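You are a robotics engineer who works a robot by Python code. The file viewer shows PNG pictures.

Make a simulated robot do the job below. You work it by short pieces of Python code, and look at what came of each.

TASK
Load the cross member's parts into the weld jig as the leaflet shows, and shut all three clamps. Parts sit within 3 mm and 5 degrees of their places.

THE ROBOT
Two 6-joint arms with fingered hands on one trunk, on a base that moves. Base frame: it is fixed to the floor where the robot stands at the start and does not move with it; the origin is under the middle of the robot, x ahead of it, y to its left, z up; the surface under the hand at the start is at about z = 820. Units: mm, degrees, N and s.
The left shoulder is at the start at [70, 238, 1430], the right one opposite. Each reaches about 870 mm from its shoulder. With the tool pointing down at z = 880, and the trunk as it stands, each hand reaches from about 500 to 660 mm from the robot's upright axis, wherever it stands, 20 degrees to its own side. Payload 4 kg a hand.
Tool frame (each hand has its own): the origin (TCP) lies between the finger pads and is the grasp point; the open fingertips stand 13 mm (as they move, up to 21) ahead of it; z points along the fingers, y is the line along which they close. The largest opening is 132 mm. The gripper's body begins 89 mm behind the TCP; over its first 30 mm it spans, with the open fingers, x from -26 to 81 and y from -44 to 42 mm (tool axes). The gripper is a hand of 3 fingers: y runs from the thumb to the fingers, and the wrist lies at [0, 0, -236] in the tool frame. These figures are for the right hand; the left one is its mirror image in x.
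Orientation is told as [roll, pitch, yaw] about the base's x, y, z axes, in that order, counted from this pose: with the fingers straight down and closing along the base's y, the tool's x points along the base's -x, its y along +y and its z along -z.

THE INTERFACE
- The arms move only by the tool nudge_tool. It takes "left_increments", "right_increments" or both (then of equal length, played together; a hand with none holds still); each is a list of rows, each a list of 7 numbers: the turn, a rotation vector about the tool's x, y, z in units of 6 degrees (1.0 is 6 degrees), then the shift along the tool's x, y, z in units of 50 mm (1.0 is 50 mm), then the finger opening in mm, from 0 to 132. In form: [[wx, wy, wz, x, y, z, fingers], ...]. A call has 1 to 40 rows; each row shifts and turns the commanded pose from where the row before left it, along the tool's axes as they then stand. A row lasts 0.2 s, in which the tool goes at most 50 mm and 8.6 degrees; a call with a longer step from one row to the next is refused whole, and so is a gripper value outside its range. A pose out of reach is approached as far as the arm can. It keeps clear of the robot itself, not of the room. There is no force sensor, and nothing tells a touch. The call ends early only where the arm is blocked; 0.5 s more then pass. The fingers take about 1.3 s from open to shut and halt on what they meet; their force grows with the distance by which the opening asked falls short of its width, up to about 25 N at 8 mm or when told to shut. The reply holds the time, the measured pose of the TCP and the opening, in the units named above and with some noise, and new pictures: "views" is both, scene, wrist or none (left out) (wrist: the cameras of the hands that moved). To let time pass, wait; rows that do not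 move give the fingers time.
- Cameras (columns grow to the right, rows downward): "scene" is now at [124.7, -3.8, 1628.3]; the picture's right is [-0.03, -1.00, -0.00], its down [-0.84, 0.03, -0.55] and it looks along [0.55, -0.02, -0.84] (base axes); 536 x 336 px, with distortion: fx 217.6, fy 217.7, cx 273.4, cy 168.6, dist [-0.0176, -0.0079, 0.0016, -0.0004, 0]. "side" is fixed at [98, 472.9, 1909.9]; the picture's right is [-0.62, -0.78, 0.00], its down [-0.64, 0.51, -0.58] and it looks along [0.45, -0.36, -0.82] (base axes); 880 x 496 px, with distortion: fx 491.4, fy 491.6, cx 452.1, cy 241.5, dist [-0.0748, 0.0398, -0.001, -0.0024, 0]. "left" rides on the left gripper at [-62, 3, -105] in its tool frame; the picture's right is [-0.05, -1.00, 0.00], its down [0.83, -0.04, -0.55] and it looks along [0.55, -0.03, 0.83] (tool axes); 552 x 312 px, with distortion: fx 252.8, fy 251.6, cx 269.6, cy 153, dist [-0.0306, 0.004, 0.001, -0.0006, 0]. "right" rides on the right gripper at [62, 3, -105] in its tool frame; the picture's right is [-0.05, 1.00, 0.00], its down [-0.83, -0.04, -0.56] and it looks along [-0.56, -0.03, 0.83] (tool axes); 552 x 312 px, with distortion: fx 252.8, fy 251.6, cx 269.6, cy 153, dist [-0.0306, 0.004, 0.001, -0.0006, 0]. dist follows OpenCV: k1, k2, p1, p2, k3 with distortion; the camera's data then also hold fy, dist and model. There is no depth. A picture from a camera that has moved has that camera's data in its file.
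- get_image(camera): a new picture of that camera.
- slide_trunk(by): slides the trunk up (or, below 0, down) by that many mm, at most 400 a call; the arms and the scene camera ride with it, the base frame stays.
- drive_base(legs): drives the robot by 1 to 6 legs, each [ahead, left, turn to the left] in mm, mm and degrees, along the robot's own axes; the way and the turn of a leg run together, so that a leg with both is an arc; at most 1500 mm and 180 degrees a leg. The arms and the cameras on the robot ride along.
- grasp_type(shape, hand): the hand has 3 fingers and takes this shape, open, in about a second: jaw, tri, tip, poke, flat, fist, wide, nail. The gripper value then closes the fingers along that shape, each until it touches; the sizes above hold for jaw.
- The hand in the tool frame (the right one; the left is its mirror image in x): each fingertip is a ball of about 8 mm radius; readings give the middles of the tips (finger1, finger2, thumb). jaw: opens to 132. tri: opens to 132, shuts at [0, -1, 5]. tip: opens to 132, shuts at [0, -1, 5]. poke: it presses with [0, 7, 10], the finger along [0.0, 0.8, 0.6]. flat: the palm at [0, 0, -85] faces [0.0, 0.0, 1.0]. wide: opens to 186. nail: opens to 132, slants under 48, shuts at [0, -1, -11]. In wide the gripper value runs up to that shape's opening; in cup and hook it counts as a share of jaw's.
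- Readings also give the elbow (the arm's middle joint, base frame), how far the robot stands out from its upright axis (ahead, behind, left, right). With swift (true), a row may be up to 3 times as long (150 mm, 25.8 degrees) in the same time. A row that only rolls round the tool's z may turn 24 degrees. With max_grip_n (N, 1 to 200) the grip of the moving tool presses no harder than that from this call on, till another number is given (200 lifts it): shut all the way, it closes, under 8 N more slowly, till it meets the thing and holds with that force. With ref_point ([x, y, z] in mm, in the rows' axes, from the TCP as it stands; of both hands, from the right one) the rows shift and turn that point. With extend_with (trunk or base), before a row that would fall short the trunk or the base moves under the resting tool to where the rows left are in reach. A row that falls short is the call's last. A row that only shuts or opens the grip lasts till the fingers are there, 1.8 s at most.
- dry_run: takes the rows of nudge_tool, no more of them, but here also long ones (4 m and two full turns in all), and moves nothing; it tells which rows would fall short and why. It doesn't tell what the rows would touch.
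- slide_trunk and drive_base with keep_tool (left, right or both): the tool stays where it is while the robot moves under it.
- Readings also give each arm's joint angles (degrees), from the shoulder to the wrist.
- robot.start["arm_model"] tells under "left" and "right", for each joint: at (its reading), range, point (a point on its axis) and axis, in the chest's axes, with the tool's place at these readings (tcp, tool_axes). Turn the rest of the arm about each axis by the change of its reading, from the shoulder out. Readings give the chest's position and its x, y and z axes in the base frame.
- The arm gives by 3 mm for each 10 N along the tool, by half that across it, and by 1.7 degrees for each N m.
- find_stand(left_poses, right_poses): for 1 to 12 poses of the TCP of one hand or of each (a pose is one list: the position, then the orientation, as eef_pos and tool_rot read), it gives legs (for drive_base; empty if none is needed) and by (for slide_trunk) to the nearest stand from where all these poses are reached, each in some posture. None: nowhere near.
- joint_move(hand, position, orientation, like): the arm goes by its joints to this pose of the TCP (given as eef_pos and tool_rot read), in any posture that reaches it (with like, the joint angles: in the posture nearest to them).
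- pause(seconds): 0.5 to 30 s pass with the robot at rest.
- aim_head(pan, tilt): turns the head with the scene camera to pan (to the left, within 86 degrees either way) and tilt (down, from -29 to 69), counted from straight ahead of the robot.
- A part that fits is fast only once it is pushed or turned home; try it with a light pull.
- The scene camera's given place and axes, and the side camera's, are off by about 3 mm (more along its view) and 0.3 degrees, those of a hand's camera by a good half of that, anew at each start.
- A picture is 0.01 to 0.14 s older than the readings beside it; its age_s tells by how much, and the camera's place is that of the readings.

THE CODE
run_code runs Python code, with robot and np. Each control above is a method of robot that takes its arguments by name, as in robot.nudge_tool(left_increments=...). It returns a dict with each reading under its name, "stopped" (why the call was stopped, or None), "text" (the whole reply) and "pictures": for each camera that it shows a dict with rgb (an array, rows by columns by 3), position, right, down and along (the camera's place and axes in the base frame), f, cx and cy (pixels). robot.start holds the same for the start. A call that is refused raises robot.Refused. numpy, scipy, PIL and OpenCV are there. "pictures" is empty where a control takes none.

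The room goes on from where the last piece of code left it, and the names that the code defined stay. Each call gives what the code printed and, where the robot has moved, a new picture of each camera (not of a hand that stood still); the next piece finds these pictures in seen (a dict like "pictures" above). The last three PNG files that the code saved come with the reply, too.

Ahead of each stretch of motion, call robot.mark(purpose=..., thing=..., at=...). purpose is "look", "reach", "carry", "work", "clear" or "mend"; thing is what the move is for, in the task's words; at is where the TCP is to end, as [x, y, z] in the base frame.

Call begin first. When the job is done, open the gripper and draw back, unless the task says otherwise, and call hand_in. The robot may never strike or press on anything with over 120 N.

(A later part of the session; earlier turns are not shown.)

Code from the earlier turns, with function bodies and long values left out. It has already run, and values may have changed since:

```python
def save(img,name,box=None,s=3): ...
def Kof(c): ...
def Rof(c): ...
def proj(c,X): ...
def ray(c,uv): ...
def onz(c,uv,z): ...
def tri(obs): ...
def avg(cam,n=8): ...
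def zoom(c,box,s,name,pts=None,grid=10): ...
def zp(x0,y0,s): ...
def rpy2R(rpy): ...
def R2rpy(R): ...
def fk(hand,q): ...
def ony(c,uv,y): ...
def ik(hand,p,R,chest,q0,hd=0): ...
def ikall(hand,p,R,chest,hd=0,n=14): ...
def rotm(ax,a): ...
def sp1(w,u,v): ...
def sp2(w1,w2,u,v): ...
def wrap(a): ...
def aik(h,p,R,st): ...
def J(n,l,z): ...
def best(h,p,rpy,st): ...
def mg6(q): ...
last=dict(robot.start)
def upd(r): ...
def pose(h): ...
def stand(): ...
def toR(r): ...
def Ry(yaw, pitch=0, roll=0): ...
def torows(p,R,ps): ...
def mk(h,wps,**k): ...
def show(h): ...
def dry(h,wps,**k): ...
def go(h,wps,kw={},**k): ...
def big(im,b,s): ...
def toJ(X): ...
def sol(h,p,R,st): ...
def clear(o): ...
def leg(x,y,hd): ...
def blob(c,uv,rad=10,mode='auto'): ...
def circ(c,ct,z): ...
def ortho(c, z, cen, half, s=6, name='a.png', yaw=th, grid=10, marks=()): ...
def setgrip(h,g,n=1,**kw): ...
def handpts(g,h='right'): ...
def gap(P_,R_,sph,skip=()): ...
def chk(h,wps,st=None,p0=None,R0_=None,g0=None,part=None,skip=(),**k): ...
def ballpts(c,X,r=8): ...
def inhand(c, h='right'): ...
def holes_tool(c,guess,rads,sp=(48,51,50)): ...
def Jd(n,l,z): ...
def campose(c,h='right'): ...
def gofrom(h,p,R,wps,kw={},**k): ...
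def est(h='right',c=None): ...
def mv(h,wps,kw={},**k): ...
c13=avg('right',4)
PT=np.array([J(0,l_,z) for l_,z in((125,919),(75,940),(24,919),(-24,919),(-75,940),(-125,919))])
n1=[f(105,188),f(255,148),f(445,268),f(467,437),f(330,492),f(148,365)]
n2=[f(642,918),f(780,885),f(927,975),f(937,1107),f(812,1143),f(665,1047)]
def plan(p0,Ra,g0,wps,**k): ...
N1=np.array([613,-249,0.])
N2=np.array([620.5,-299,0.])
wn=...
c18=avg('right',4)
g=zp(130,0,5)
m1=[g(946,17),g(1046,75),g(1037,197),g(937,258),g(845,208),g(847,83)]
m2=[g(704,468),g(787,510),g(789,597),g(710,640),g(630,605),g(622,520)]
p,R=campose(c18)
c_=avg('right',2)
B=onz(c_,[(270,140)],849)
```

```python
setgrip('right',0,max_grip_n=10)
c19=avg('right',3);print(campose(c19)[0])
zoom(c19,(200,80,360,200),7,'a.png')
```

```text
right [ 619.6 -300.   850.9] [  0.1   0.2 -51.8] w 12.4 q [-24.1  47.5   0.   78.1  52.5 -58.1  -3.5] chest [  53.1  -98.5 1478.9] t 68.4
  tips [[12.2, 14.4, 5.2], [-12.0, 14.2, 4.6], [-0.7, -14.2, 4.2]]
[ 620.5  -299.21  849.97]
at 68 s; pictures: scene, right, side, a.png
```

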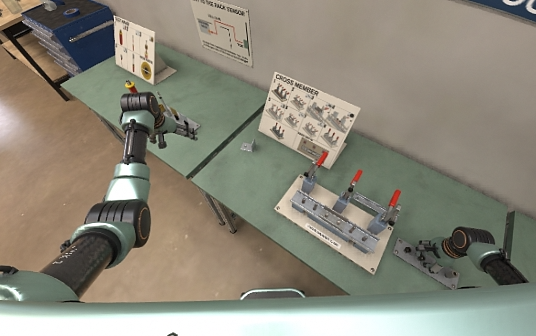

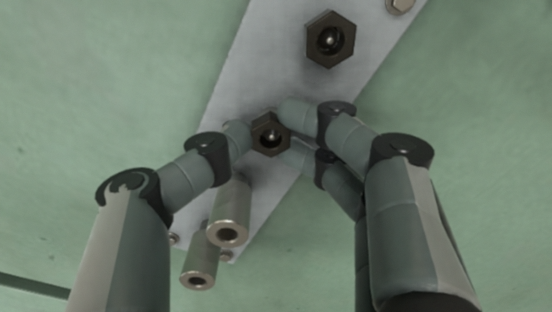

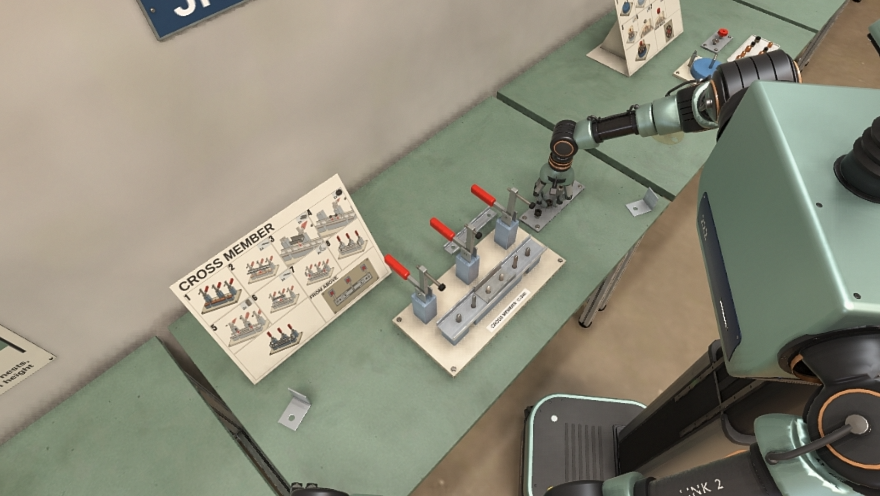

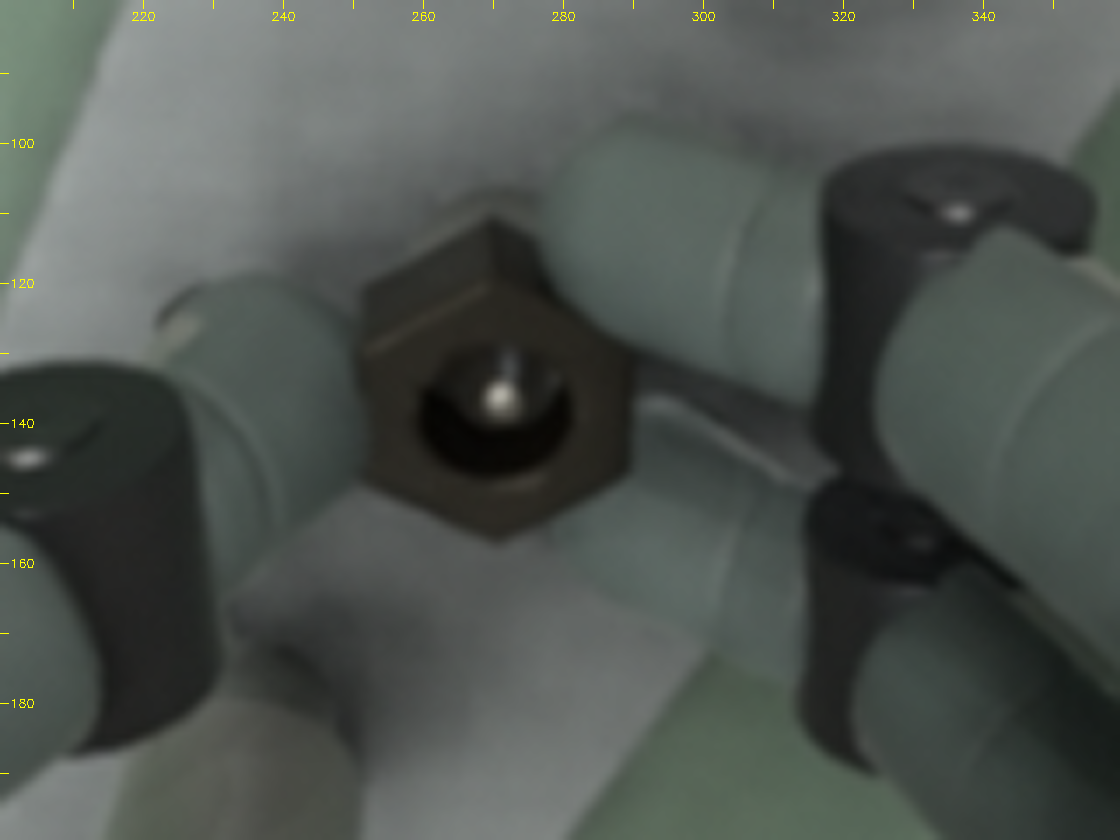

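```python
ys=[0,0,7.6]
p,R=est('right',c19)
wn=[(p+[0,0,20],None,None,7),(p+[0,0,48],None,None,20),(J(-25,-225,948),[0,0,-15],None),(J(-32,-120,962),ys,None),(J(-25,10,962),None,None),(J(1,23.3,946),None,None,14)]
chk('right',wn,g0=14,blend=35,v=38,acc=8)
```

```text
[  81. -337.  857.] (42, 192) (100, 'cheek2') 
[  81. -337.  864.] (41, 193) (100, 'cheek2') 
[  82. -337.  871.] (40, 195) (102, 'cheek2') 
[  82. -337.  883.] (38, 199) (105, 'cheek2') 
[  78. -333.  899.] (34, 202) (100, 'pad2') 
[  63. -317.  907.] (32, 193) (87, 'pad2') 
[  43. -296.  917.] (29, 183) (73, 'pad2') 
[  20. -272.  927.] (28, 175) (69, 'cheek2') 
[  -3. -248.  938.] (27, 171) (46, 'pad2') 
[ -21. -221.  947.] (26, 169) (28, 'pad2') 
[ -28. -186.  953.] (24, 166) (18, 'pad2') 
[ -30. -149.  958.] (23, 168) (27, 'pad2') 
[ -31. -112.  961.] (17, 175) (20, 'pin-75') 
[-30. -75. 962.] (14, 186) (16, 'pin-75') 
[-28. -40. 962.] (12, 188) (24, 'pin-75') 
[-26. -13. 962.] (12, 183) (28, 'U') 
[-23.   6. 961.] (13, 181) (27, 'U') 
[-15.  15. 956.] (14, 173) (22, 'U') 
[ -4.  21. 949.] (15, 163) (15, 'U') 
[  1.  23. 946.] (16, 158) (12, 'U')
at 68 s; pictures: none, as the robot has not moved
```

```python
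robot.mark(purpose='carry',thing='weld nut',at=[float(v) for v in J(0,24,924)])
gofrom('right',p,R,wn,blend=35,v=38,acc=8)
c20=avg('right',4);print(toJ(campose(c20)[0]),R2rpy(campose(c20)[1]))
zoom(c20,(130,40,430,220),5,'a.png',pts=proj(c20,np.r_[PT,[J(0,24,896.5),J(0,-24,896.5)]]))
```

```text
right [493.3  48.2 947.8] [0.2 0.  7.4] w 11.5 q [ -0.7  -5.4   0.  100.6  -5.3 -99.6 -53.4] chest [  52.6  -95.8 1480. ] t 72.9
  rows 20 J [  1.96  24.95 947.8 ] aim [  1.   23.3 946. ]
[  1.86  24.59 947.33] [0.27 0.15 7.28]
at 73 s; pictures: scene, right, side, a.png
```

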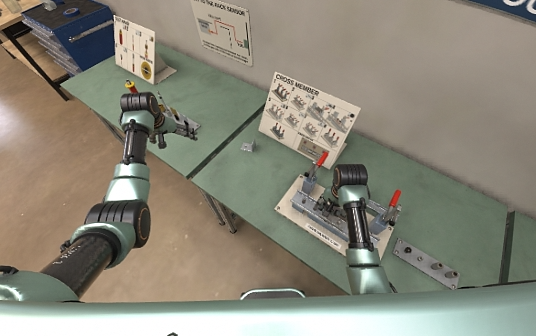

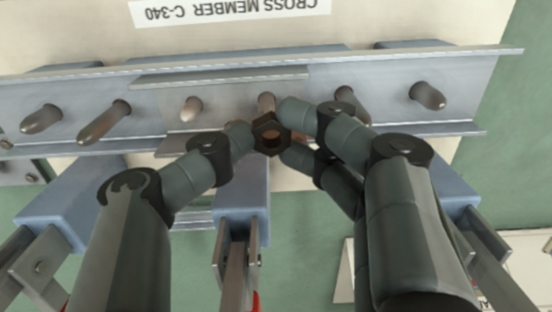

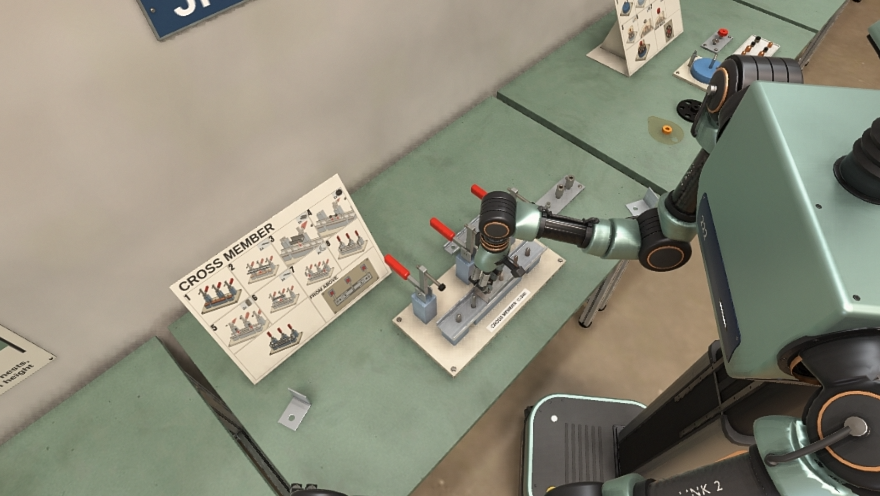

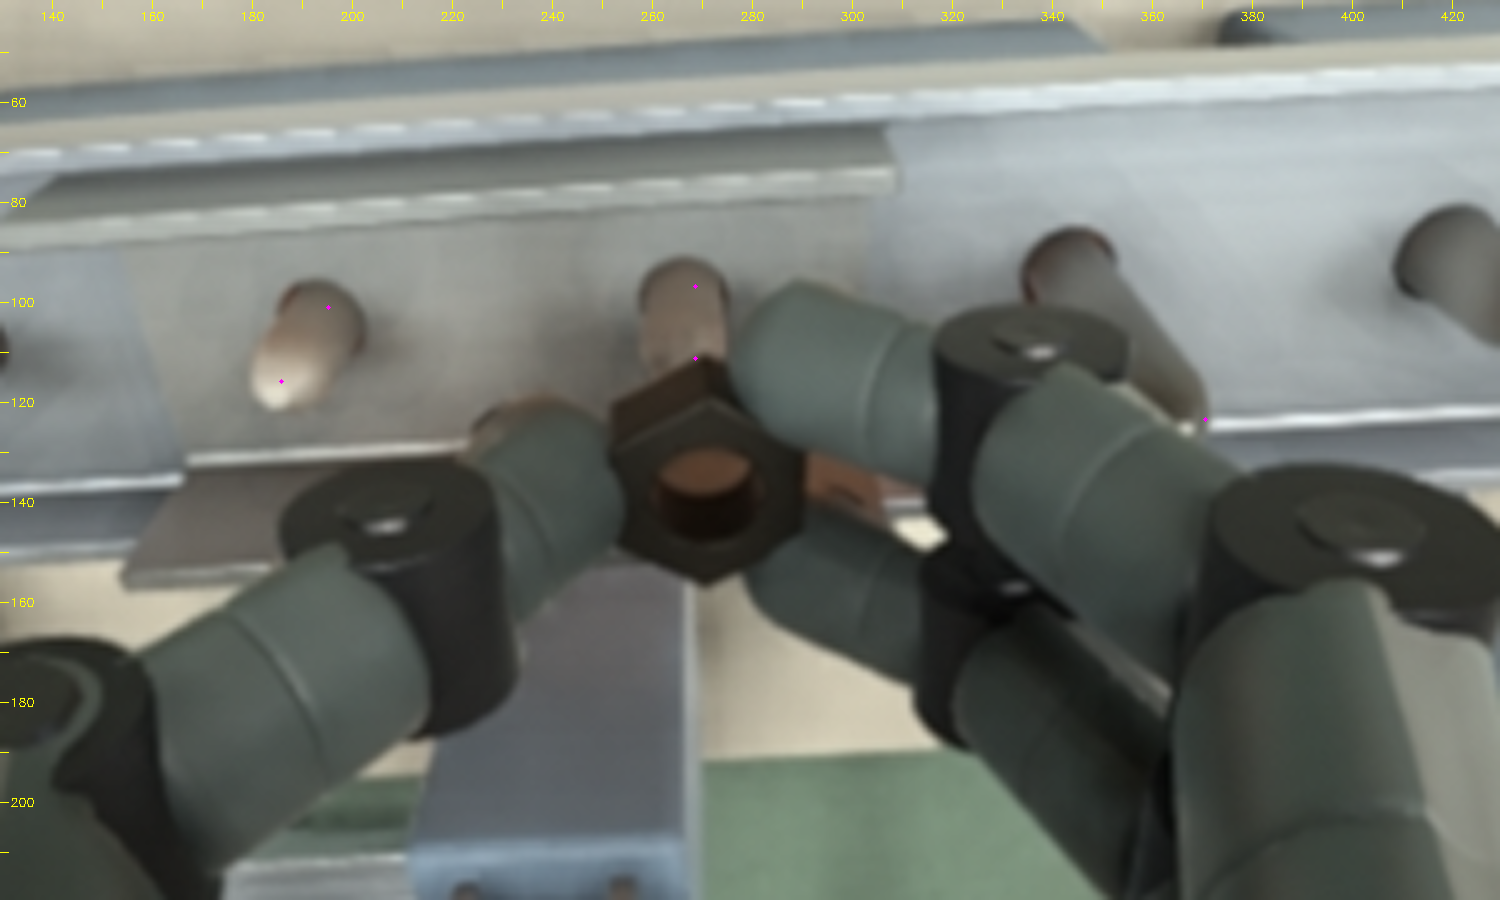

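```python
g=zp(130,40,5)
p,R=campose(c20)
nt=onz(c20,g(708,494),p[2]-1.0)[0]
print('nut',toJ(nt),'tool',(nt-p)@R)
print('bases',toJ(onz(c20,[g(683,300),g(320,322)],896.5)),toJ(onz(c20,[g(1068,272),g(1453,252)],893.5)))
print('tips',toJ(onz(c20,[g(275,400)],919)),toJ(onz(c20,[g(1188,428)],940)))
print('U flanges',toJ(onz(c20,[g(895,182),g(100,225),g(125,578)],921)))
```

```text
nut [  2.1   25.05 946.33] tool [-0.23  0.46  1.  ]
bases [[  1.69  22.26 896.5 ]
 [  1.87 -25.58 896.5 ]] [[  1.8   72.91 893.5 ]
 [  1.61 123.53 893.5 ]]
tips [[  2.28 -25.34 919.  ]] [[  0.88  73.36 940.  ]]
U flanges [[-19.74  45.97 921.  ]
 [-20.25 -38.27 921.  ]
 [ 24.73 -49.53 921.  ]]
at 73 s; pictures: none, as the robot has not moved
```

```python
gofrom('right',p,R,[(p+Jd(-.1,-2.6,-10),[0,0,7.6],None,8),(p+Jd(-.1,-2.6,-23.3),None,None,5)],acc=4,blend=3)
c21=avg('right',4);print(toJ(campose(c21)[0]),R2rpy(campose(c21)[1]))
zoom(c21,(170,60,370,200),7,'a.png')
```

```text
right [492.2  45.3 922.4] [-0.2 -0.3  8. ] w 12.1 q [ -1.1  -5.1   0.   96.6  -5.4 -95.2 -53.5] chest [  52.5  -95.8 1480. ] t 74.8
  rows 5 J [  0.49  22.22 922.4 ] aim [  1.76  21.99 924.03]
[  1.72  21.45 921.51] [-0.06 -0.1   7.84]
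at 75 s; pictures: scene, right, side, a.png
```

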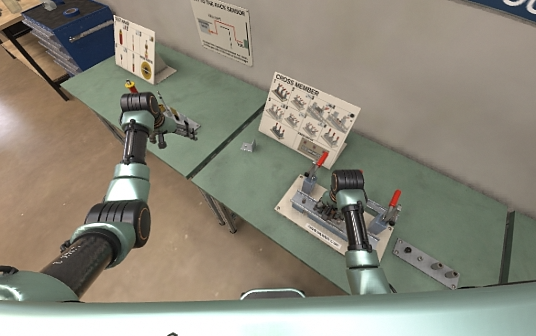

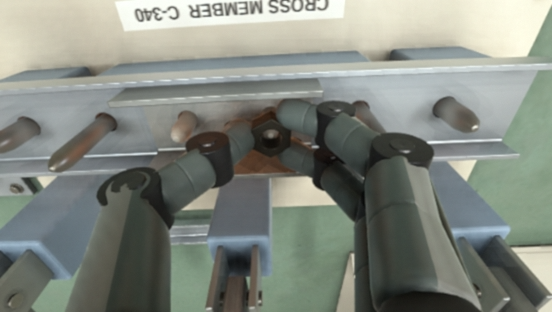

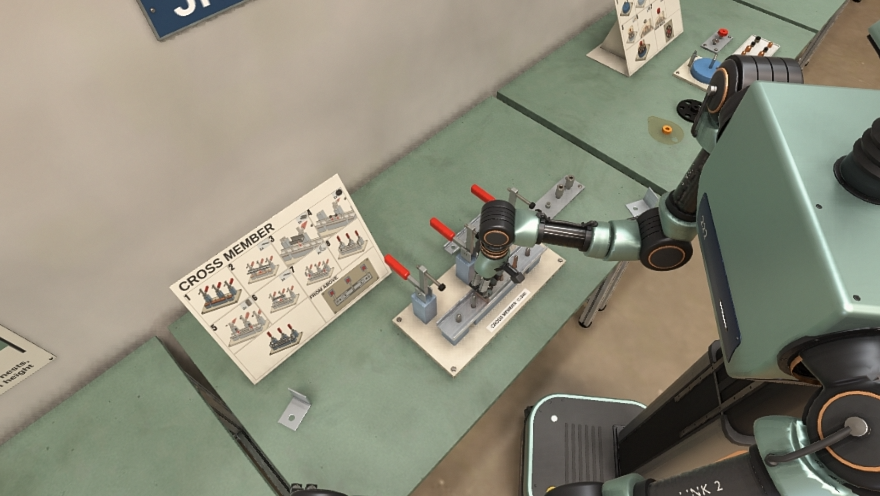

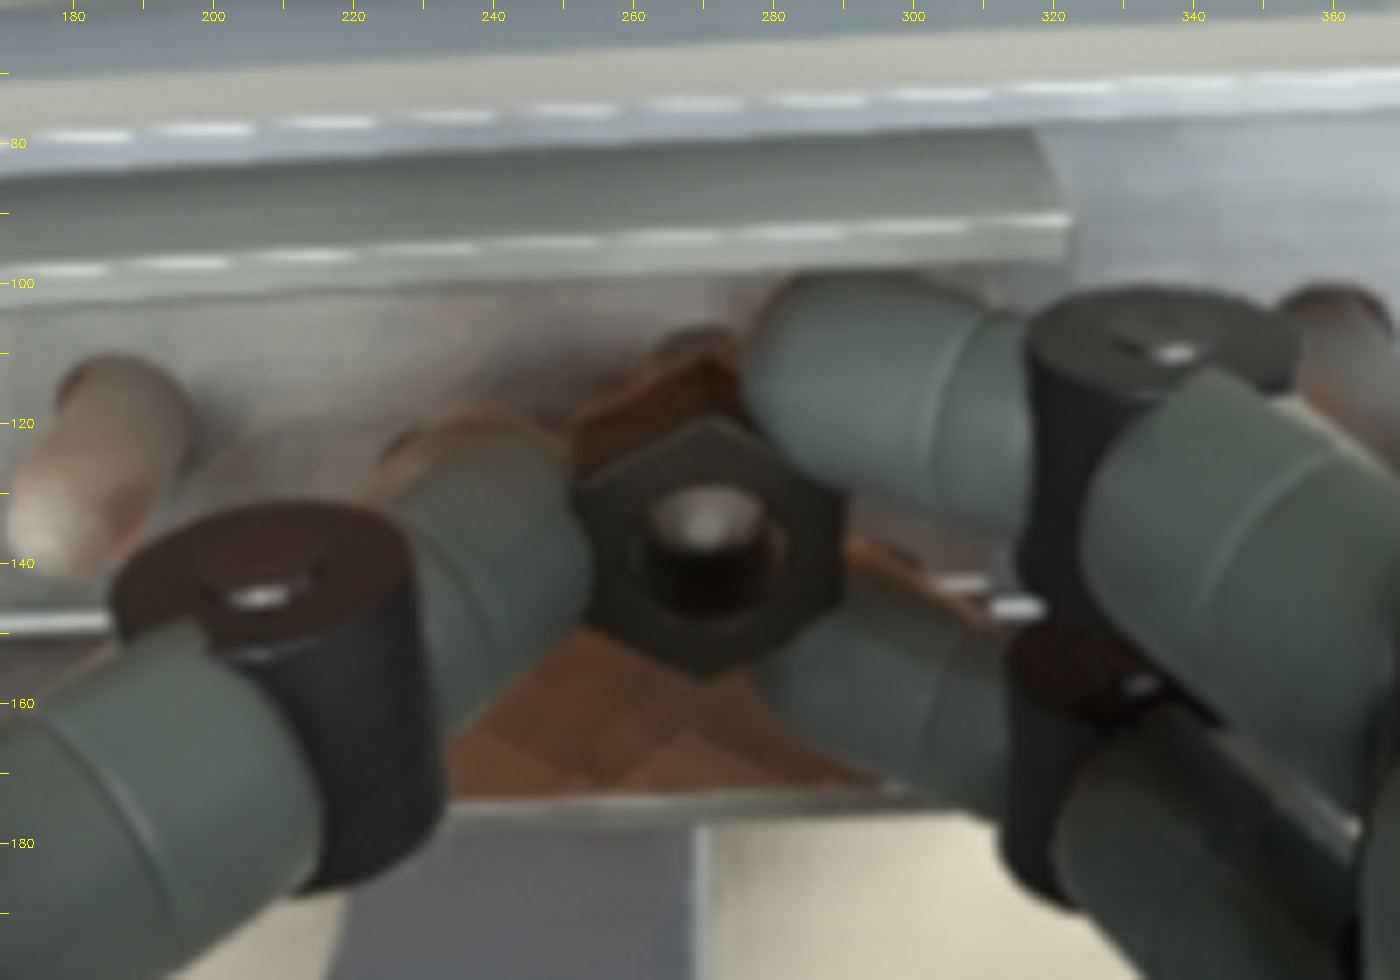

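```python
robot.mark(purpose='clear',thing='weld nut',at=[float(v) for v in J(-20,10,960)])
setgrip('right',27)
c22=avg('right',4);print(toJ(campose(c22)[0]),R2rpy(campose(c22)[1]))
def hexpts(cen,z,r=11): return np.array([cen+Jd(r*np.cos(a_),r*np.sin(a_),0)+[0,0,z] for a_ in np.radians(np.arange(0,360,60))])
zoom(c22,(170,60,370,200),7,'a.png',pts=proj(c22,hexpts(J(1.7,22.4,0),906)))
```

```text
right [492.3  45.3 922.5] [-0.2 -0.3  8. ] w 25.8 q [ -1.1  -5.1   0.   96.6  -5.4 -95.2 -53.5] chest [  52.5  -95.9 1480. ] t 76.0
  tips [[11.8, 20.7, 5.2], [-12.5, 21.0, 4.8], [0.6, -22.0, 3.4]]
[  1.71  21.45 921.61] [-0.06 -0.09  7.84]
at 76 s; pictures: scene, right, side, a.png
```

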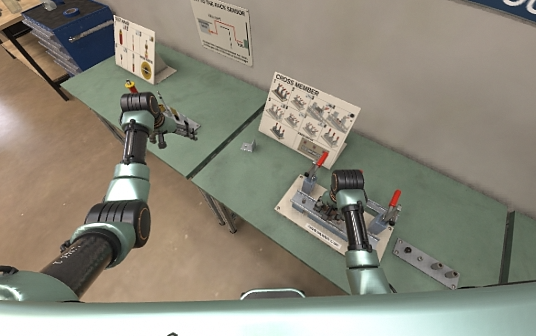

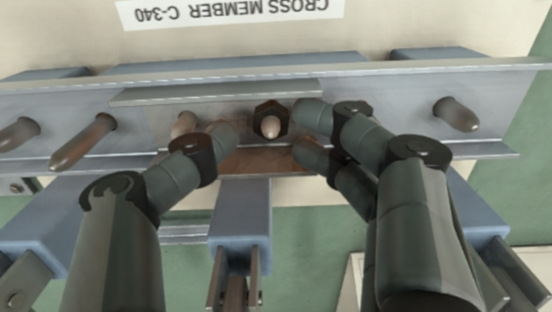

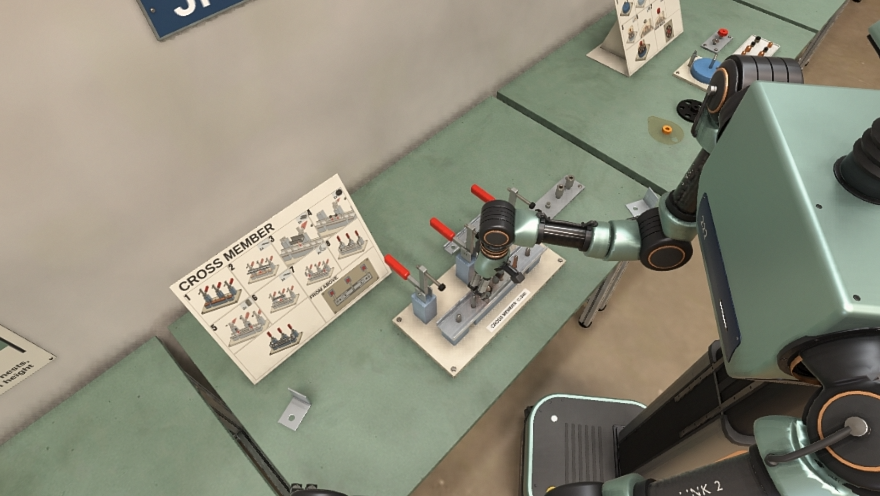

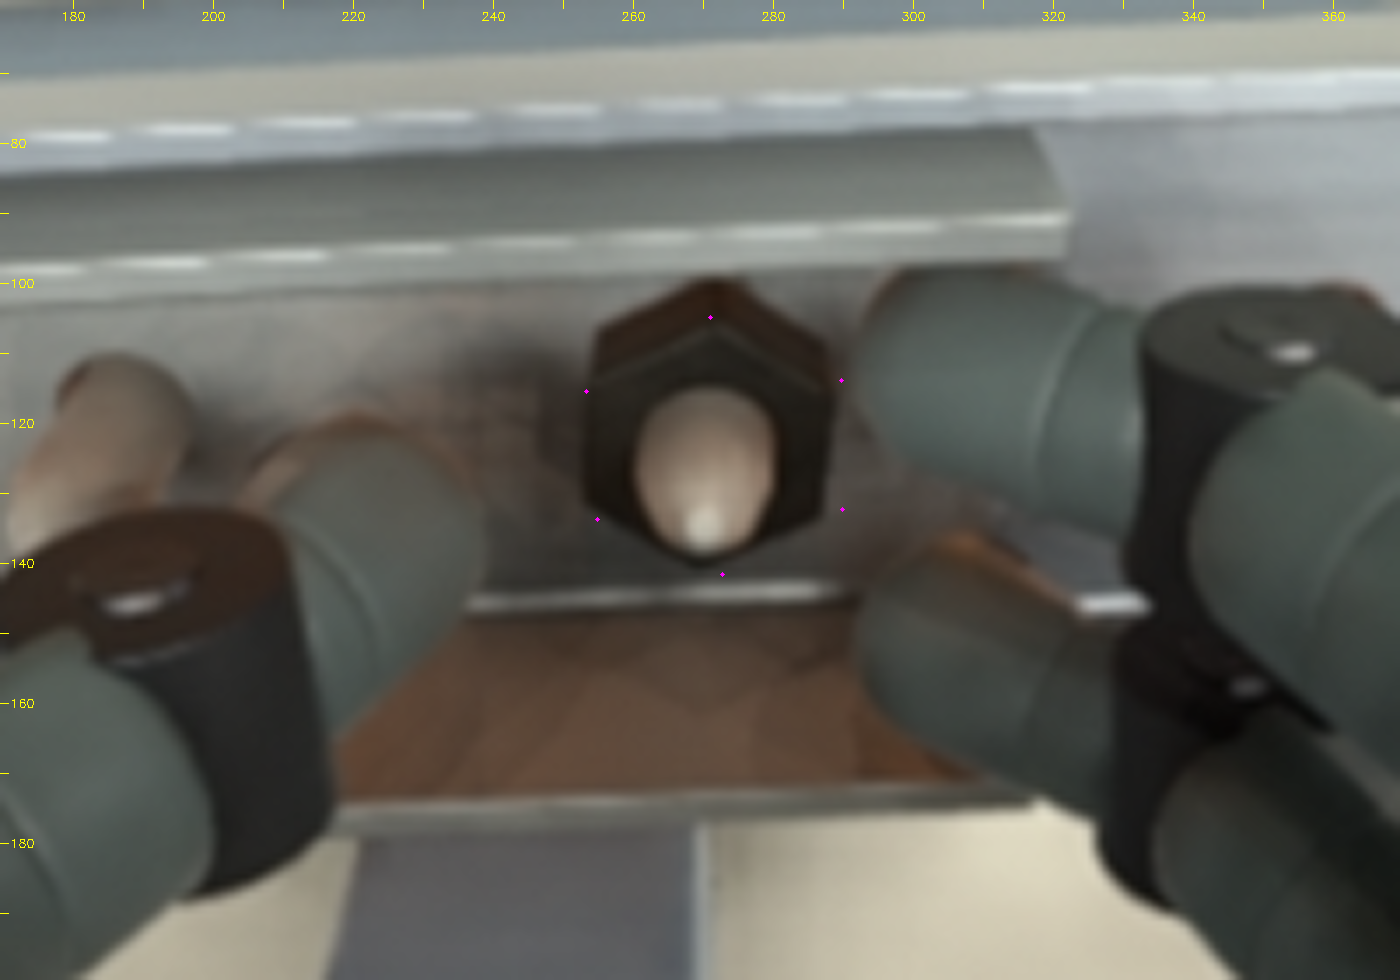

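```python
robot.mark(purpose='reach',thing='weld nut',at=[614,-250,850])
wn=[(J(1,22,952),None,None,16),(J(-28,-30,964),None,None),(J(-30,-195,958),None,32),(J(40,-280,915),[0,0,8],None),((614.5,-250.2,880),None,None,24)]
mv('right',wn,blend=35,acc=10)
c23=avg('right',4);print(campose(c23)[0],R2rpy(campose(c23)[1]))
zoom(c23,(200,60,360,180),7,'a.png',pts=proj(c23,onz(c18,m1,849)))
```

```text
right [ 614.1 -250.8  879.5] [0.  0.  7.9] w 31.6 q [-23.2  47.4   0.   87.6  48.1 -65.1 -54.9] chest [  53.8  -96.7 1479.4] t 79.4
  rows 15 J [  82.15 -287.4   879.5 ] aim [  82.63 -286.86  880.  ]
[ 614.7  -251.41  881.46] [0.01 0.13 7.85]
at 79 s; pictures: scene, right, side, a.png
```

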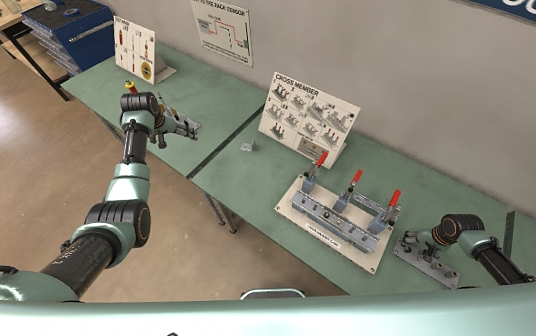

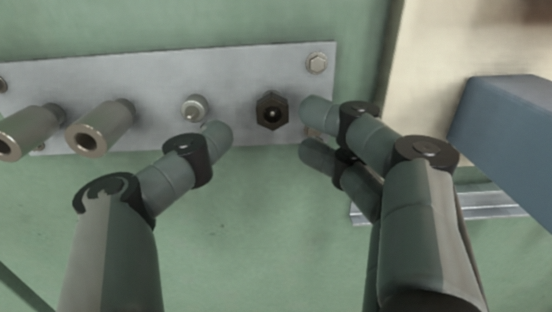

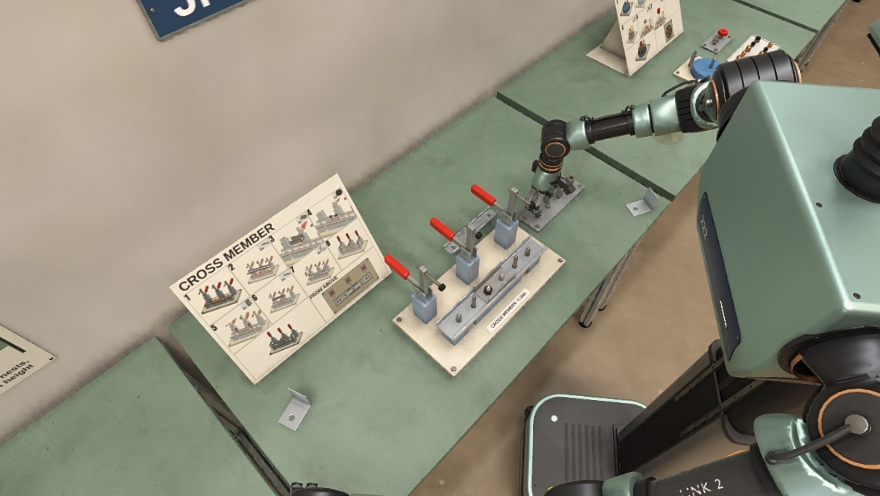

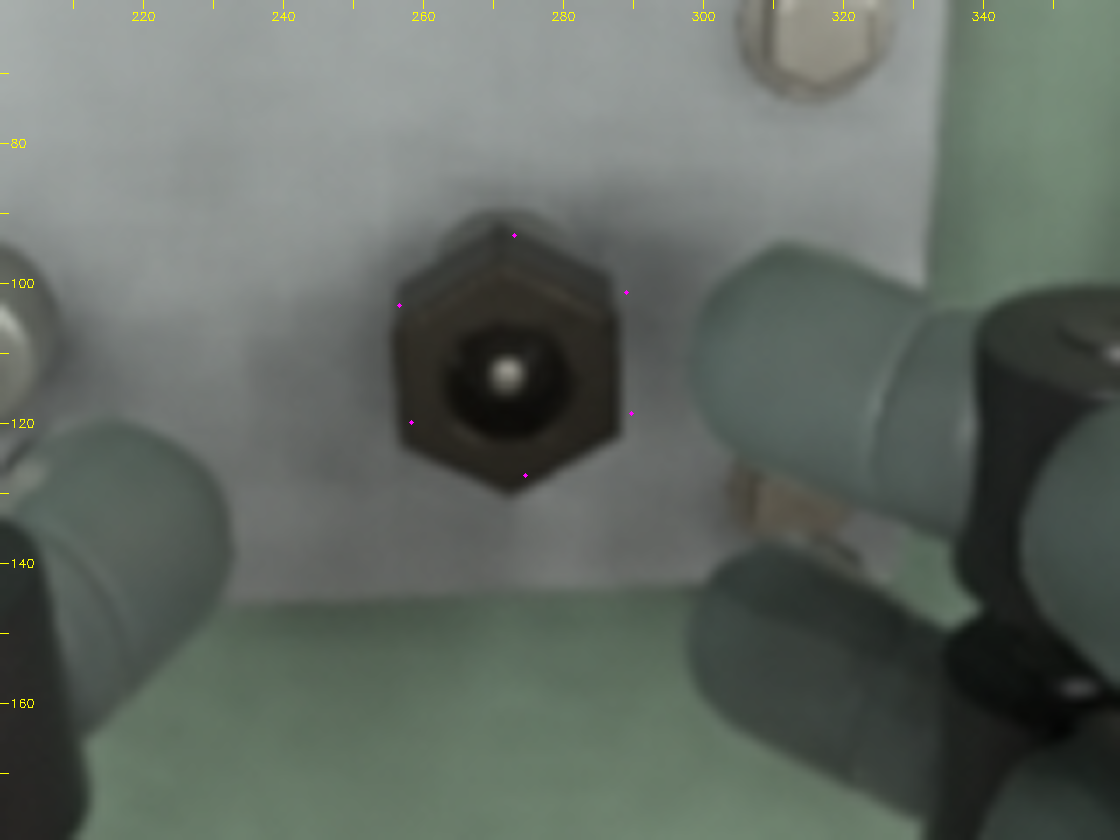

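```python
g=zp(200,60,7)
mm=[g(503,272),g(620,322),g(623,435),g(511,497),g(401,443),g(393,333)]
p,R=campose(c23);p[2]=880.5;cc=dict(c23);cc['position']=c23['position']+[0,0,880.5-campose(c23)[0][2]]
B=onz(cc,mm,849);nt=B.mean(0);print(nt,(nt-p)@R,np.linalg.norm(B-nt,axis=1).mean())
gofrom('right',p,R,[(nt-0.7*R[:,1]+[0,0,1.3],[0,0,8],None)],v=16,acc=6)
setgrip('right',0,max_grip_n=10)
c24=avg('right',3);print(campose(c24)[0])
zoom(c24,(200,80,360,200),7,'a.png')
```

```text
[ 616.37 -250.04  849.  ] [-1.91  1.12 31.5 ] 10.661426896625901
right [ 616.1 -251.9  850.9] [-0.1 -0.1  7.9] w 31.6 q [-19.2  42.1   0.   80.6  44.7 -63.9 -59.8] chest [  53.8  -96.6 1479.4] t 80.7
  rows 4 J [  83.99 -288.76  850.9 ] aim [  84.51 -287.65  850.3 ]
right [ 616.1 -252.   851. ] [-0.1 -0.1  7.9] w 12.9 q [-19.2  42.1   0.   80.7  44.6 -63.9 -59.8] chest [  53.8  -96.5 1479.4] t 82.4
  tips [[11.8, 15.5, 5.6], [-11.5, 13.5, 5.1], [0.1, -14.2, 4.3]]
[ 617.14 -252.17  851.1 ]
at 82 s; pictures: scene, right, side, a.png
```

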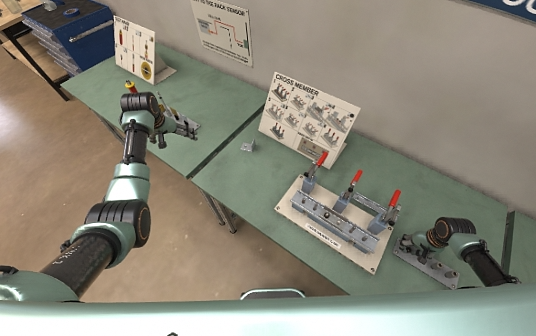

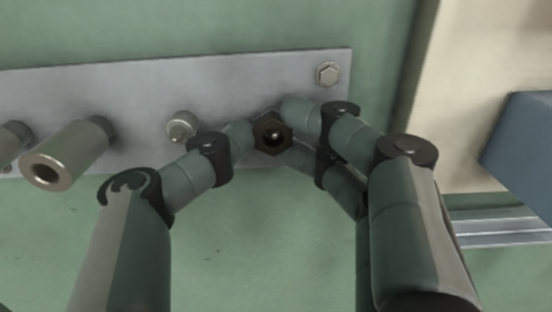

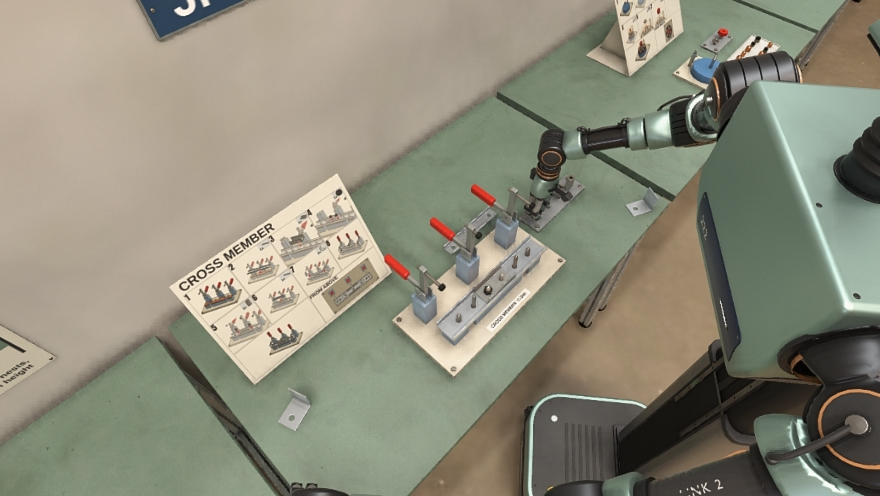

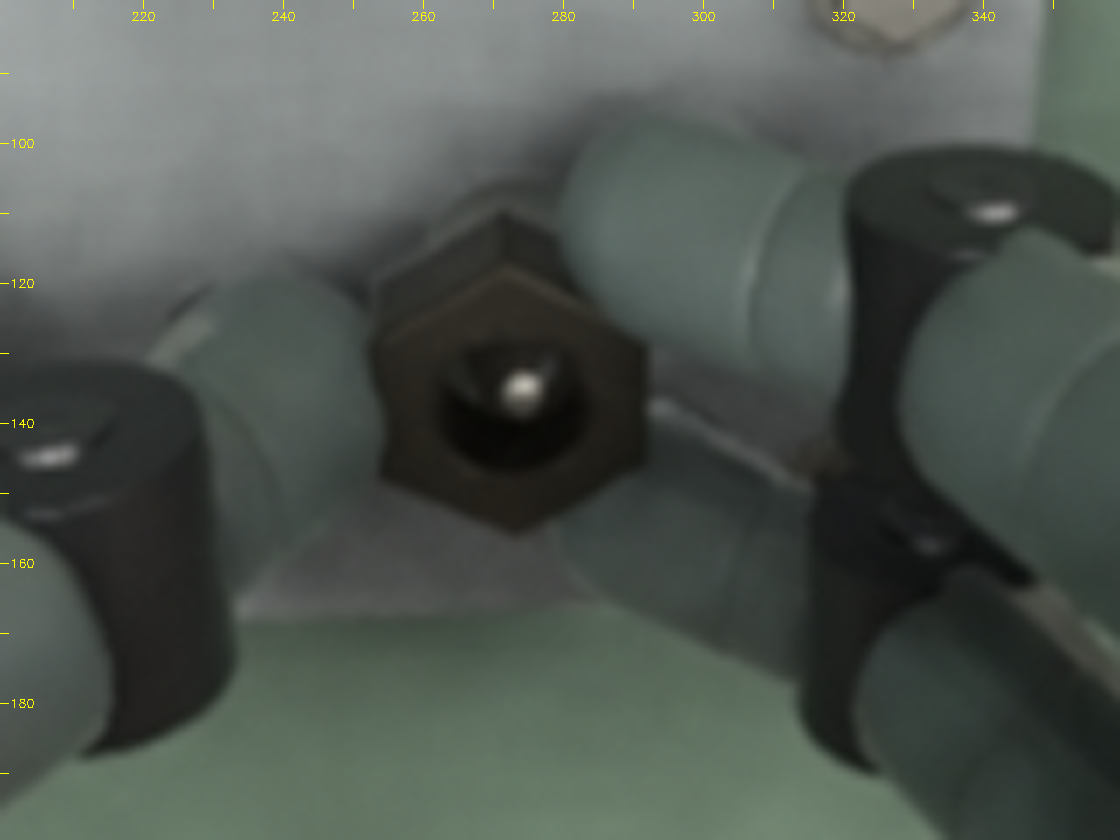

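```python
robot.mark(purpose='carry',thing='weld nut',at=[float(v) for v in J(1,-25,923)])
p,R=est('right',c24)
wn=[(p+[0,0,18],None,None,7),(p+[0,0,45],None,None,20),(J(-28,-205,950),ys,None),(J(-32,-120,962),ys,None),(J(-25,-45,962),None,None),(J(1,-27,945),None,None,14)]
gofrom('right',p,R,wn,blend=35,v=38,acc=8)
c25=avg('right',4);print(toJ(campose(c25)[0]),R2rpy(campose(c25)[1]))
zoom(c25,(130,40,430,220),5,'a.png',pts=proj(c25,[J(1.8,-25.6,896.5),J(1.8,-25.6,919),J(1.8,-76.6,893.5),J(1.8,-76.6,940)]))
```

```text
right [498.2  -0.9 945.4] [-0.2 -0.1  8. ] w 12.7 q [ -6.    2.    0.  105.6   1.9 -99.6 -52.4] chest [  53.1  -96.4 1479.5] t 86.1
  rows 17 J [  0.32 -24.37 945.4 ] aim [  1. -27. 945.]
[  0.27 -25.55 945.26] [-0.23  0.05  7.81]
at 86 s; pictures: scene, right, side, a.png
```

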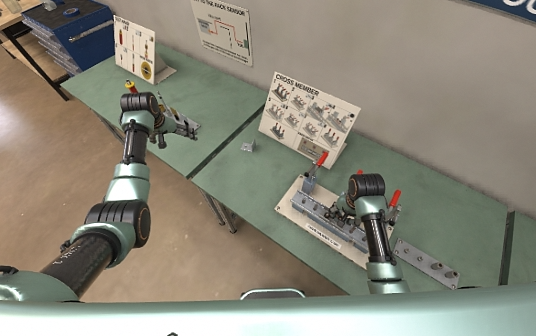

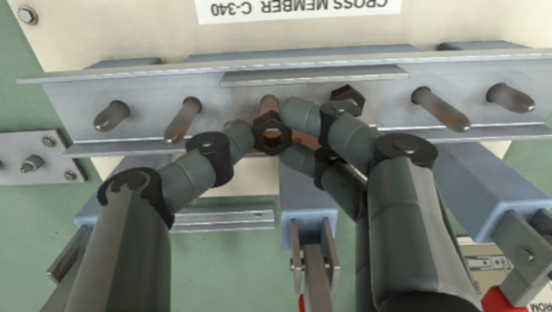

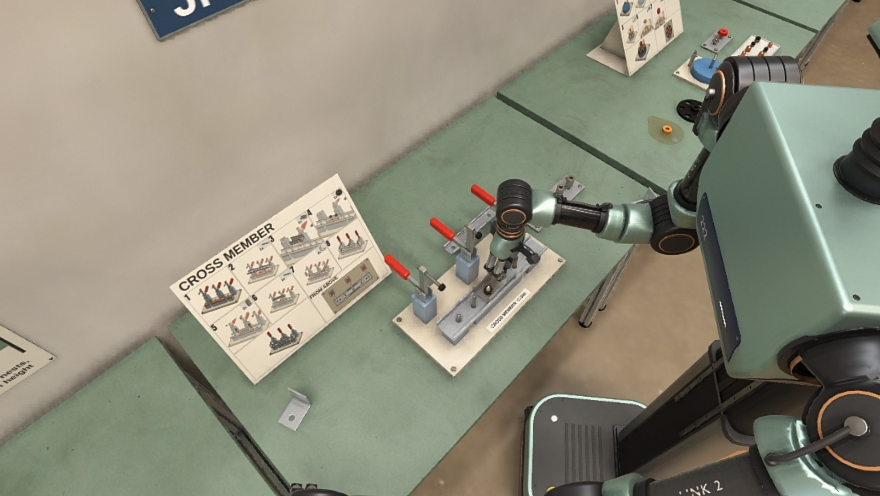

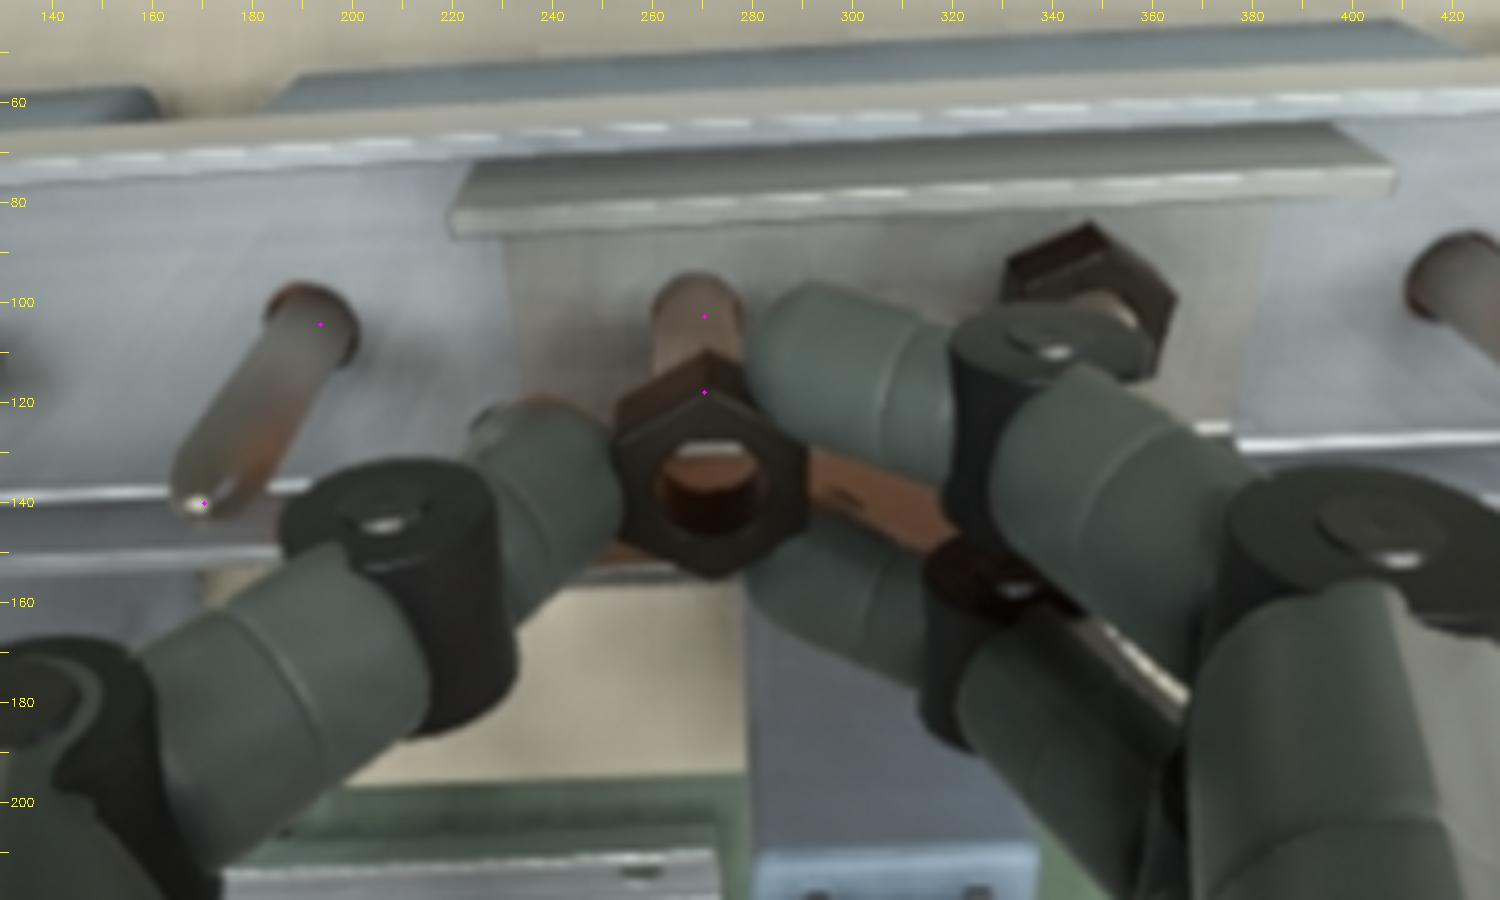

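```python
g=zp(130,40,5)
p,R=campose(c25)
nt=onz(c25,g(711,487),p[2]-1.7)[0];pb=onz(c25,[g(698,313)],896.5)[0];print(toJ(nt),toJ(pb),toJ(onz(c25,[g(197,505)],940)))
dd=pb-nt;dd[2]=0
gofrom('right',p,R,[(p+dd+[0,0,-9],[0,0,7.6],None,8),(p+dd+[0,0,-21.7],None,None,5)],acc=4,blend=3)
c26=avg('right',4);print(toJ(campose(c26)[0]),R2rpy(campose(c26)[1]))
zoom(c26,(170,60,370,200),7,'a.png')
```

```text
[  0.13 -24.79 943.56] [  1.26 -26.42 896.5 ] [[  1.92 -77.44 940.  ]]
right [499.4  -4.5 923.6] [-0.2 -0.1  8. ] w 12.7 q [ -6.2   2.3   0.  102.    2.2 -95.7 -52.4] chest [  52.9  -96.6 1479.5] t 87.6
  rows 5 J [  1.04 -28.09 923.6 ] aim [  1.4  -27.18 923.56]
[  1.49 -26.89 923.36] [-0.2   0.05  7.88]
at 88 s; pictures: scene, right, side, a.png
```

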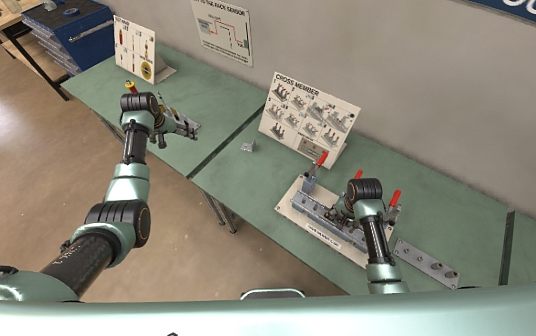

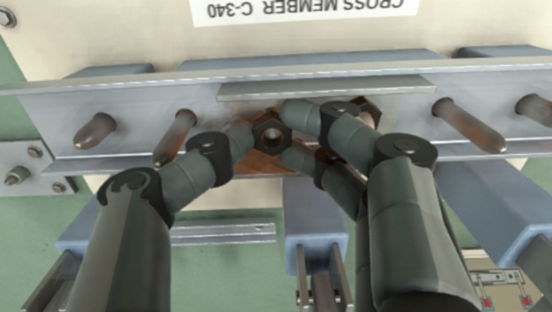

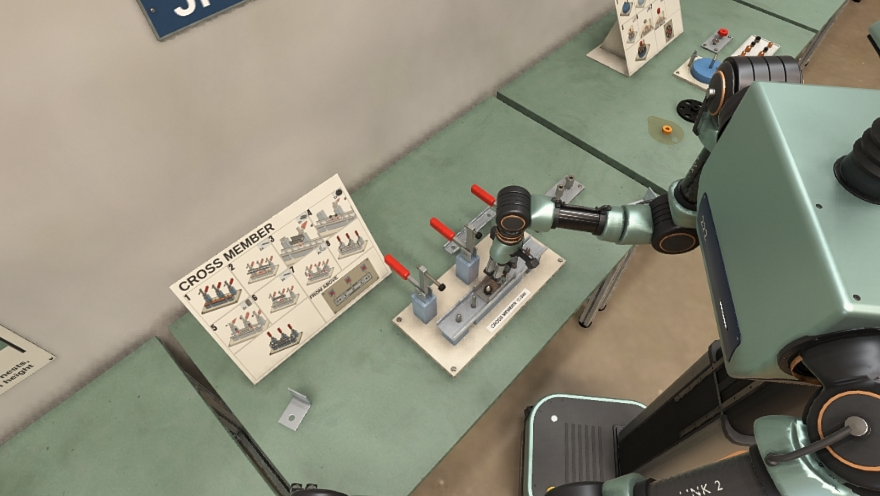

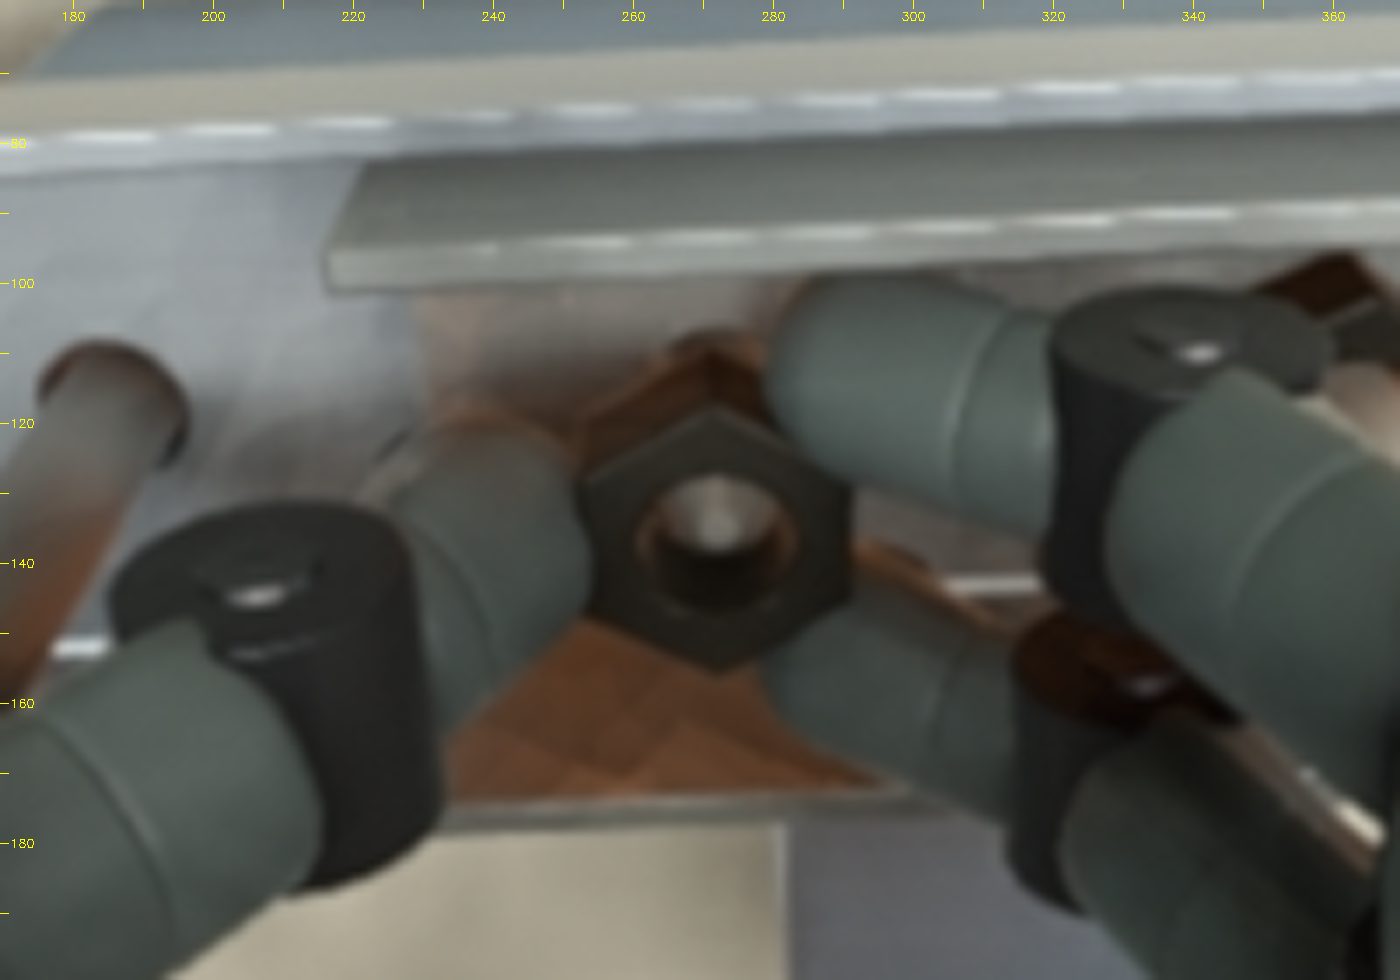

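```python
robot.mark(purpose='clear',thing='weld nut',at=[float(v) for v in J(-10,-35,960)])
setgrip('right',26)
c27=avg('right',4);print(toJ(campose(c27)[0]),R2rpy(campose(c27)[1]))
zoom(c27,(170,60,370,200),7,'a.png',pts=proj(c27,hexpts(J(1.6,-26.4,0),905)))
SL=[np.array([630,-348.6,0.]),np.array([637,-398,0.])];print(toJ(SL[1]))
ws=[(J(1,-27,956),None,None,16),(J(-28,-70,966),None,None),(J(-30,-195,960),None,34),(J(50,-350,930),None,None),(SL[1]+[0,0,900],None,None,24)]
chk('right',ws,blend=35,acc=10)
```

```text
right [499.4  -4.4 923.7] [-0.2 -0.2  8. ] w 25.3 q [ -6.2   2.3   0.  102.    2.2 -95.7 -52.4] chest [  52.9  -96.6 1479.5] t 88.7
  tips [[11.8, 21.6, 4.8], [-12.0, 19.9, 5.1], [-0.9, -22.1, 4.6]]
[  1.52 -26.75 923.47] [-0.18  0.04  7.88]
[  85.38 -436.34    0.  ]
[  1. -28. 933.] (18, 147) (-2, 'U') 
[  0. -28. 948.] (15, 161) (13, 'pin-75') 
[ -7. -39. 959.] (13, 176) (9, 'pin-75') 
[-21. -61. 964.] (13, 189) (17, 'pin-75') 
[-28. -97. 965.] (15, 182) (15, 'pin-75') 
[ -29. -139.  963.] (21, 172) (29, 'pad2') 
[ -28. -180.  960.] (23, 172) (28, 'pad2') 
[ -17. -220.  955.] (25, 175) (24, 'pad2') 
[   2. -256.  948.] (24, 182) (49, 'pad2') 
[  20. -293.  941.] (18, 199) (85, 'pad2') 
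[  38. -326.  935.] (14, 218) (112, 'cheek2') 
[  50. -351.  929.] (13, 233) (133, 'cheek2') 
[  59. -372.  922.] (15, 247) (153, 'cheek2') 
[  68. -393.  915.] (17, 262) (172, 'post2') 
[  76. -414.  908.] (20, 279) (191, 'post2') 
[  83. -429.  902.] (23, 291) (205, 'post2') 
[  85. -436.  900.] (24, 297) (212, 'post2')
at 89 s; pictures: scene, right, side, a.png
```

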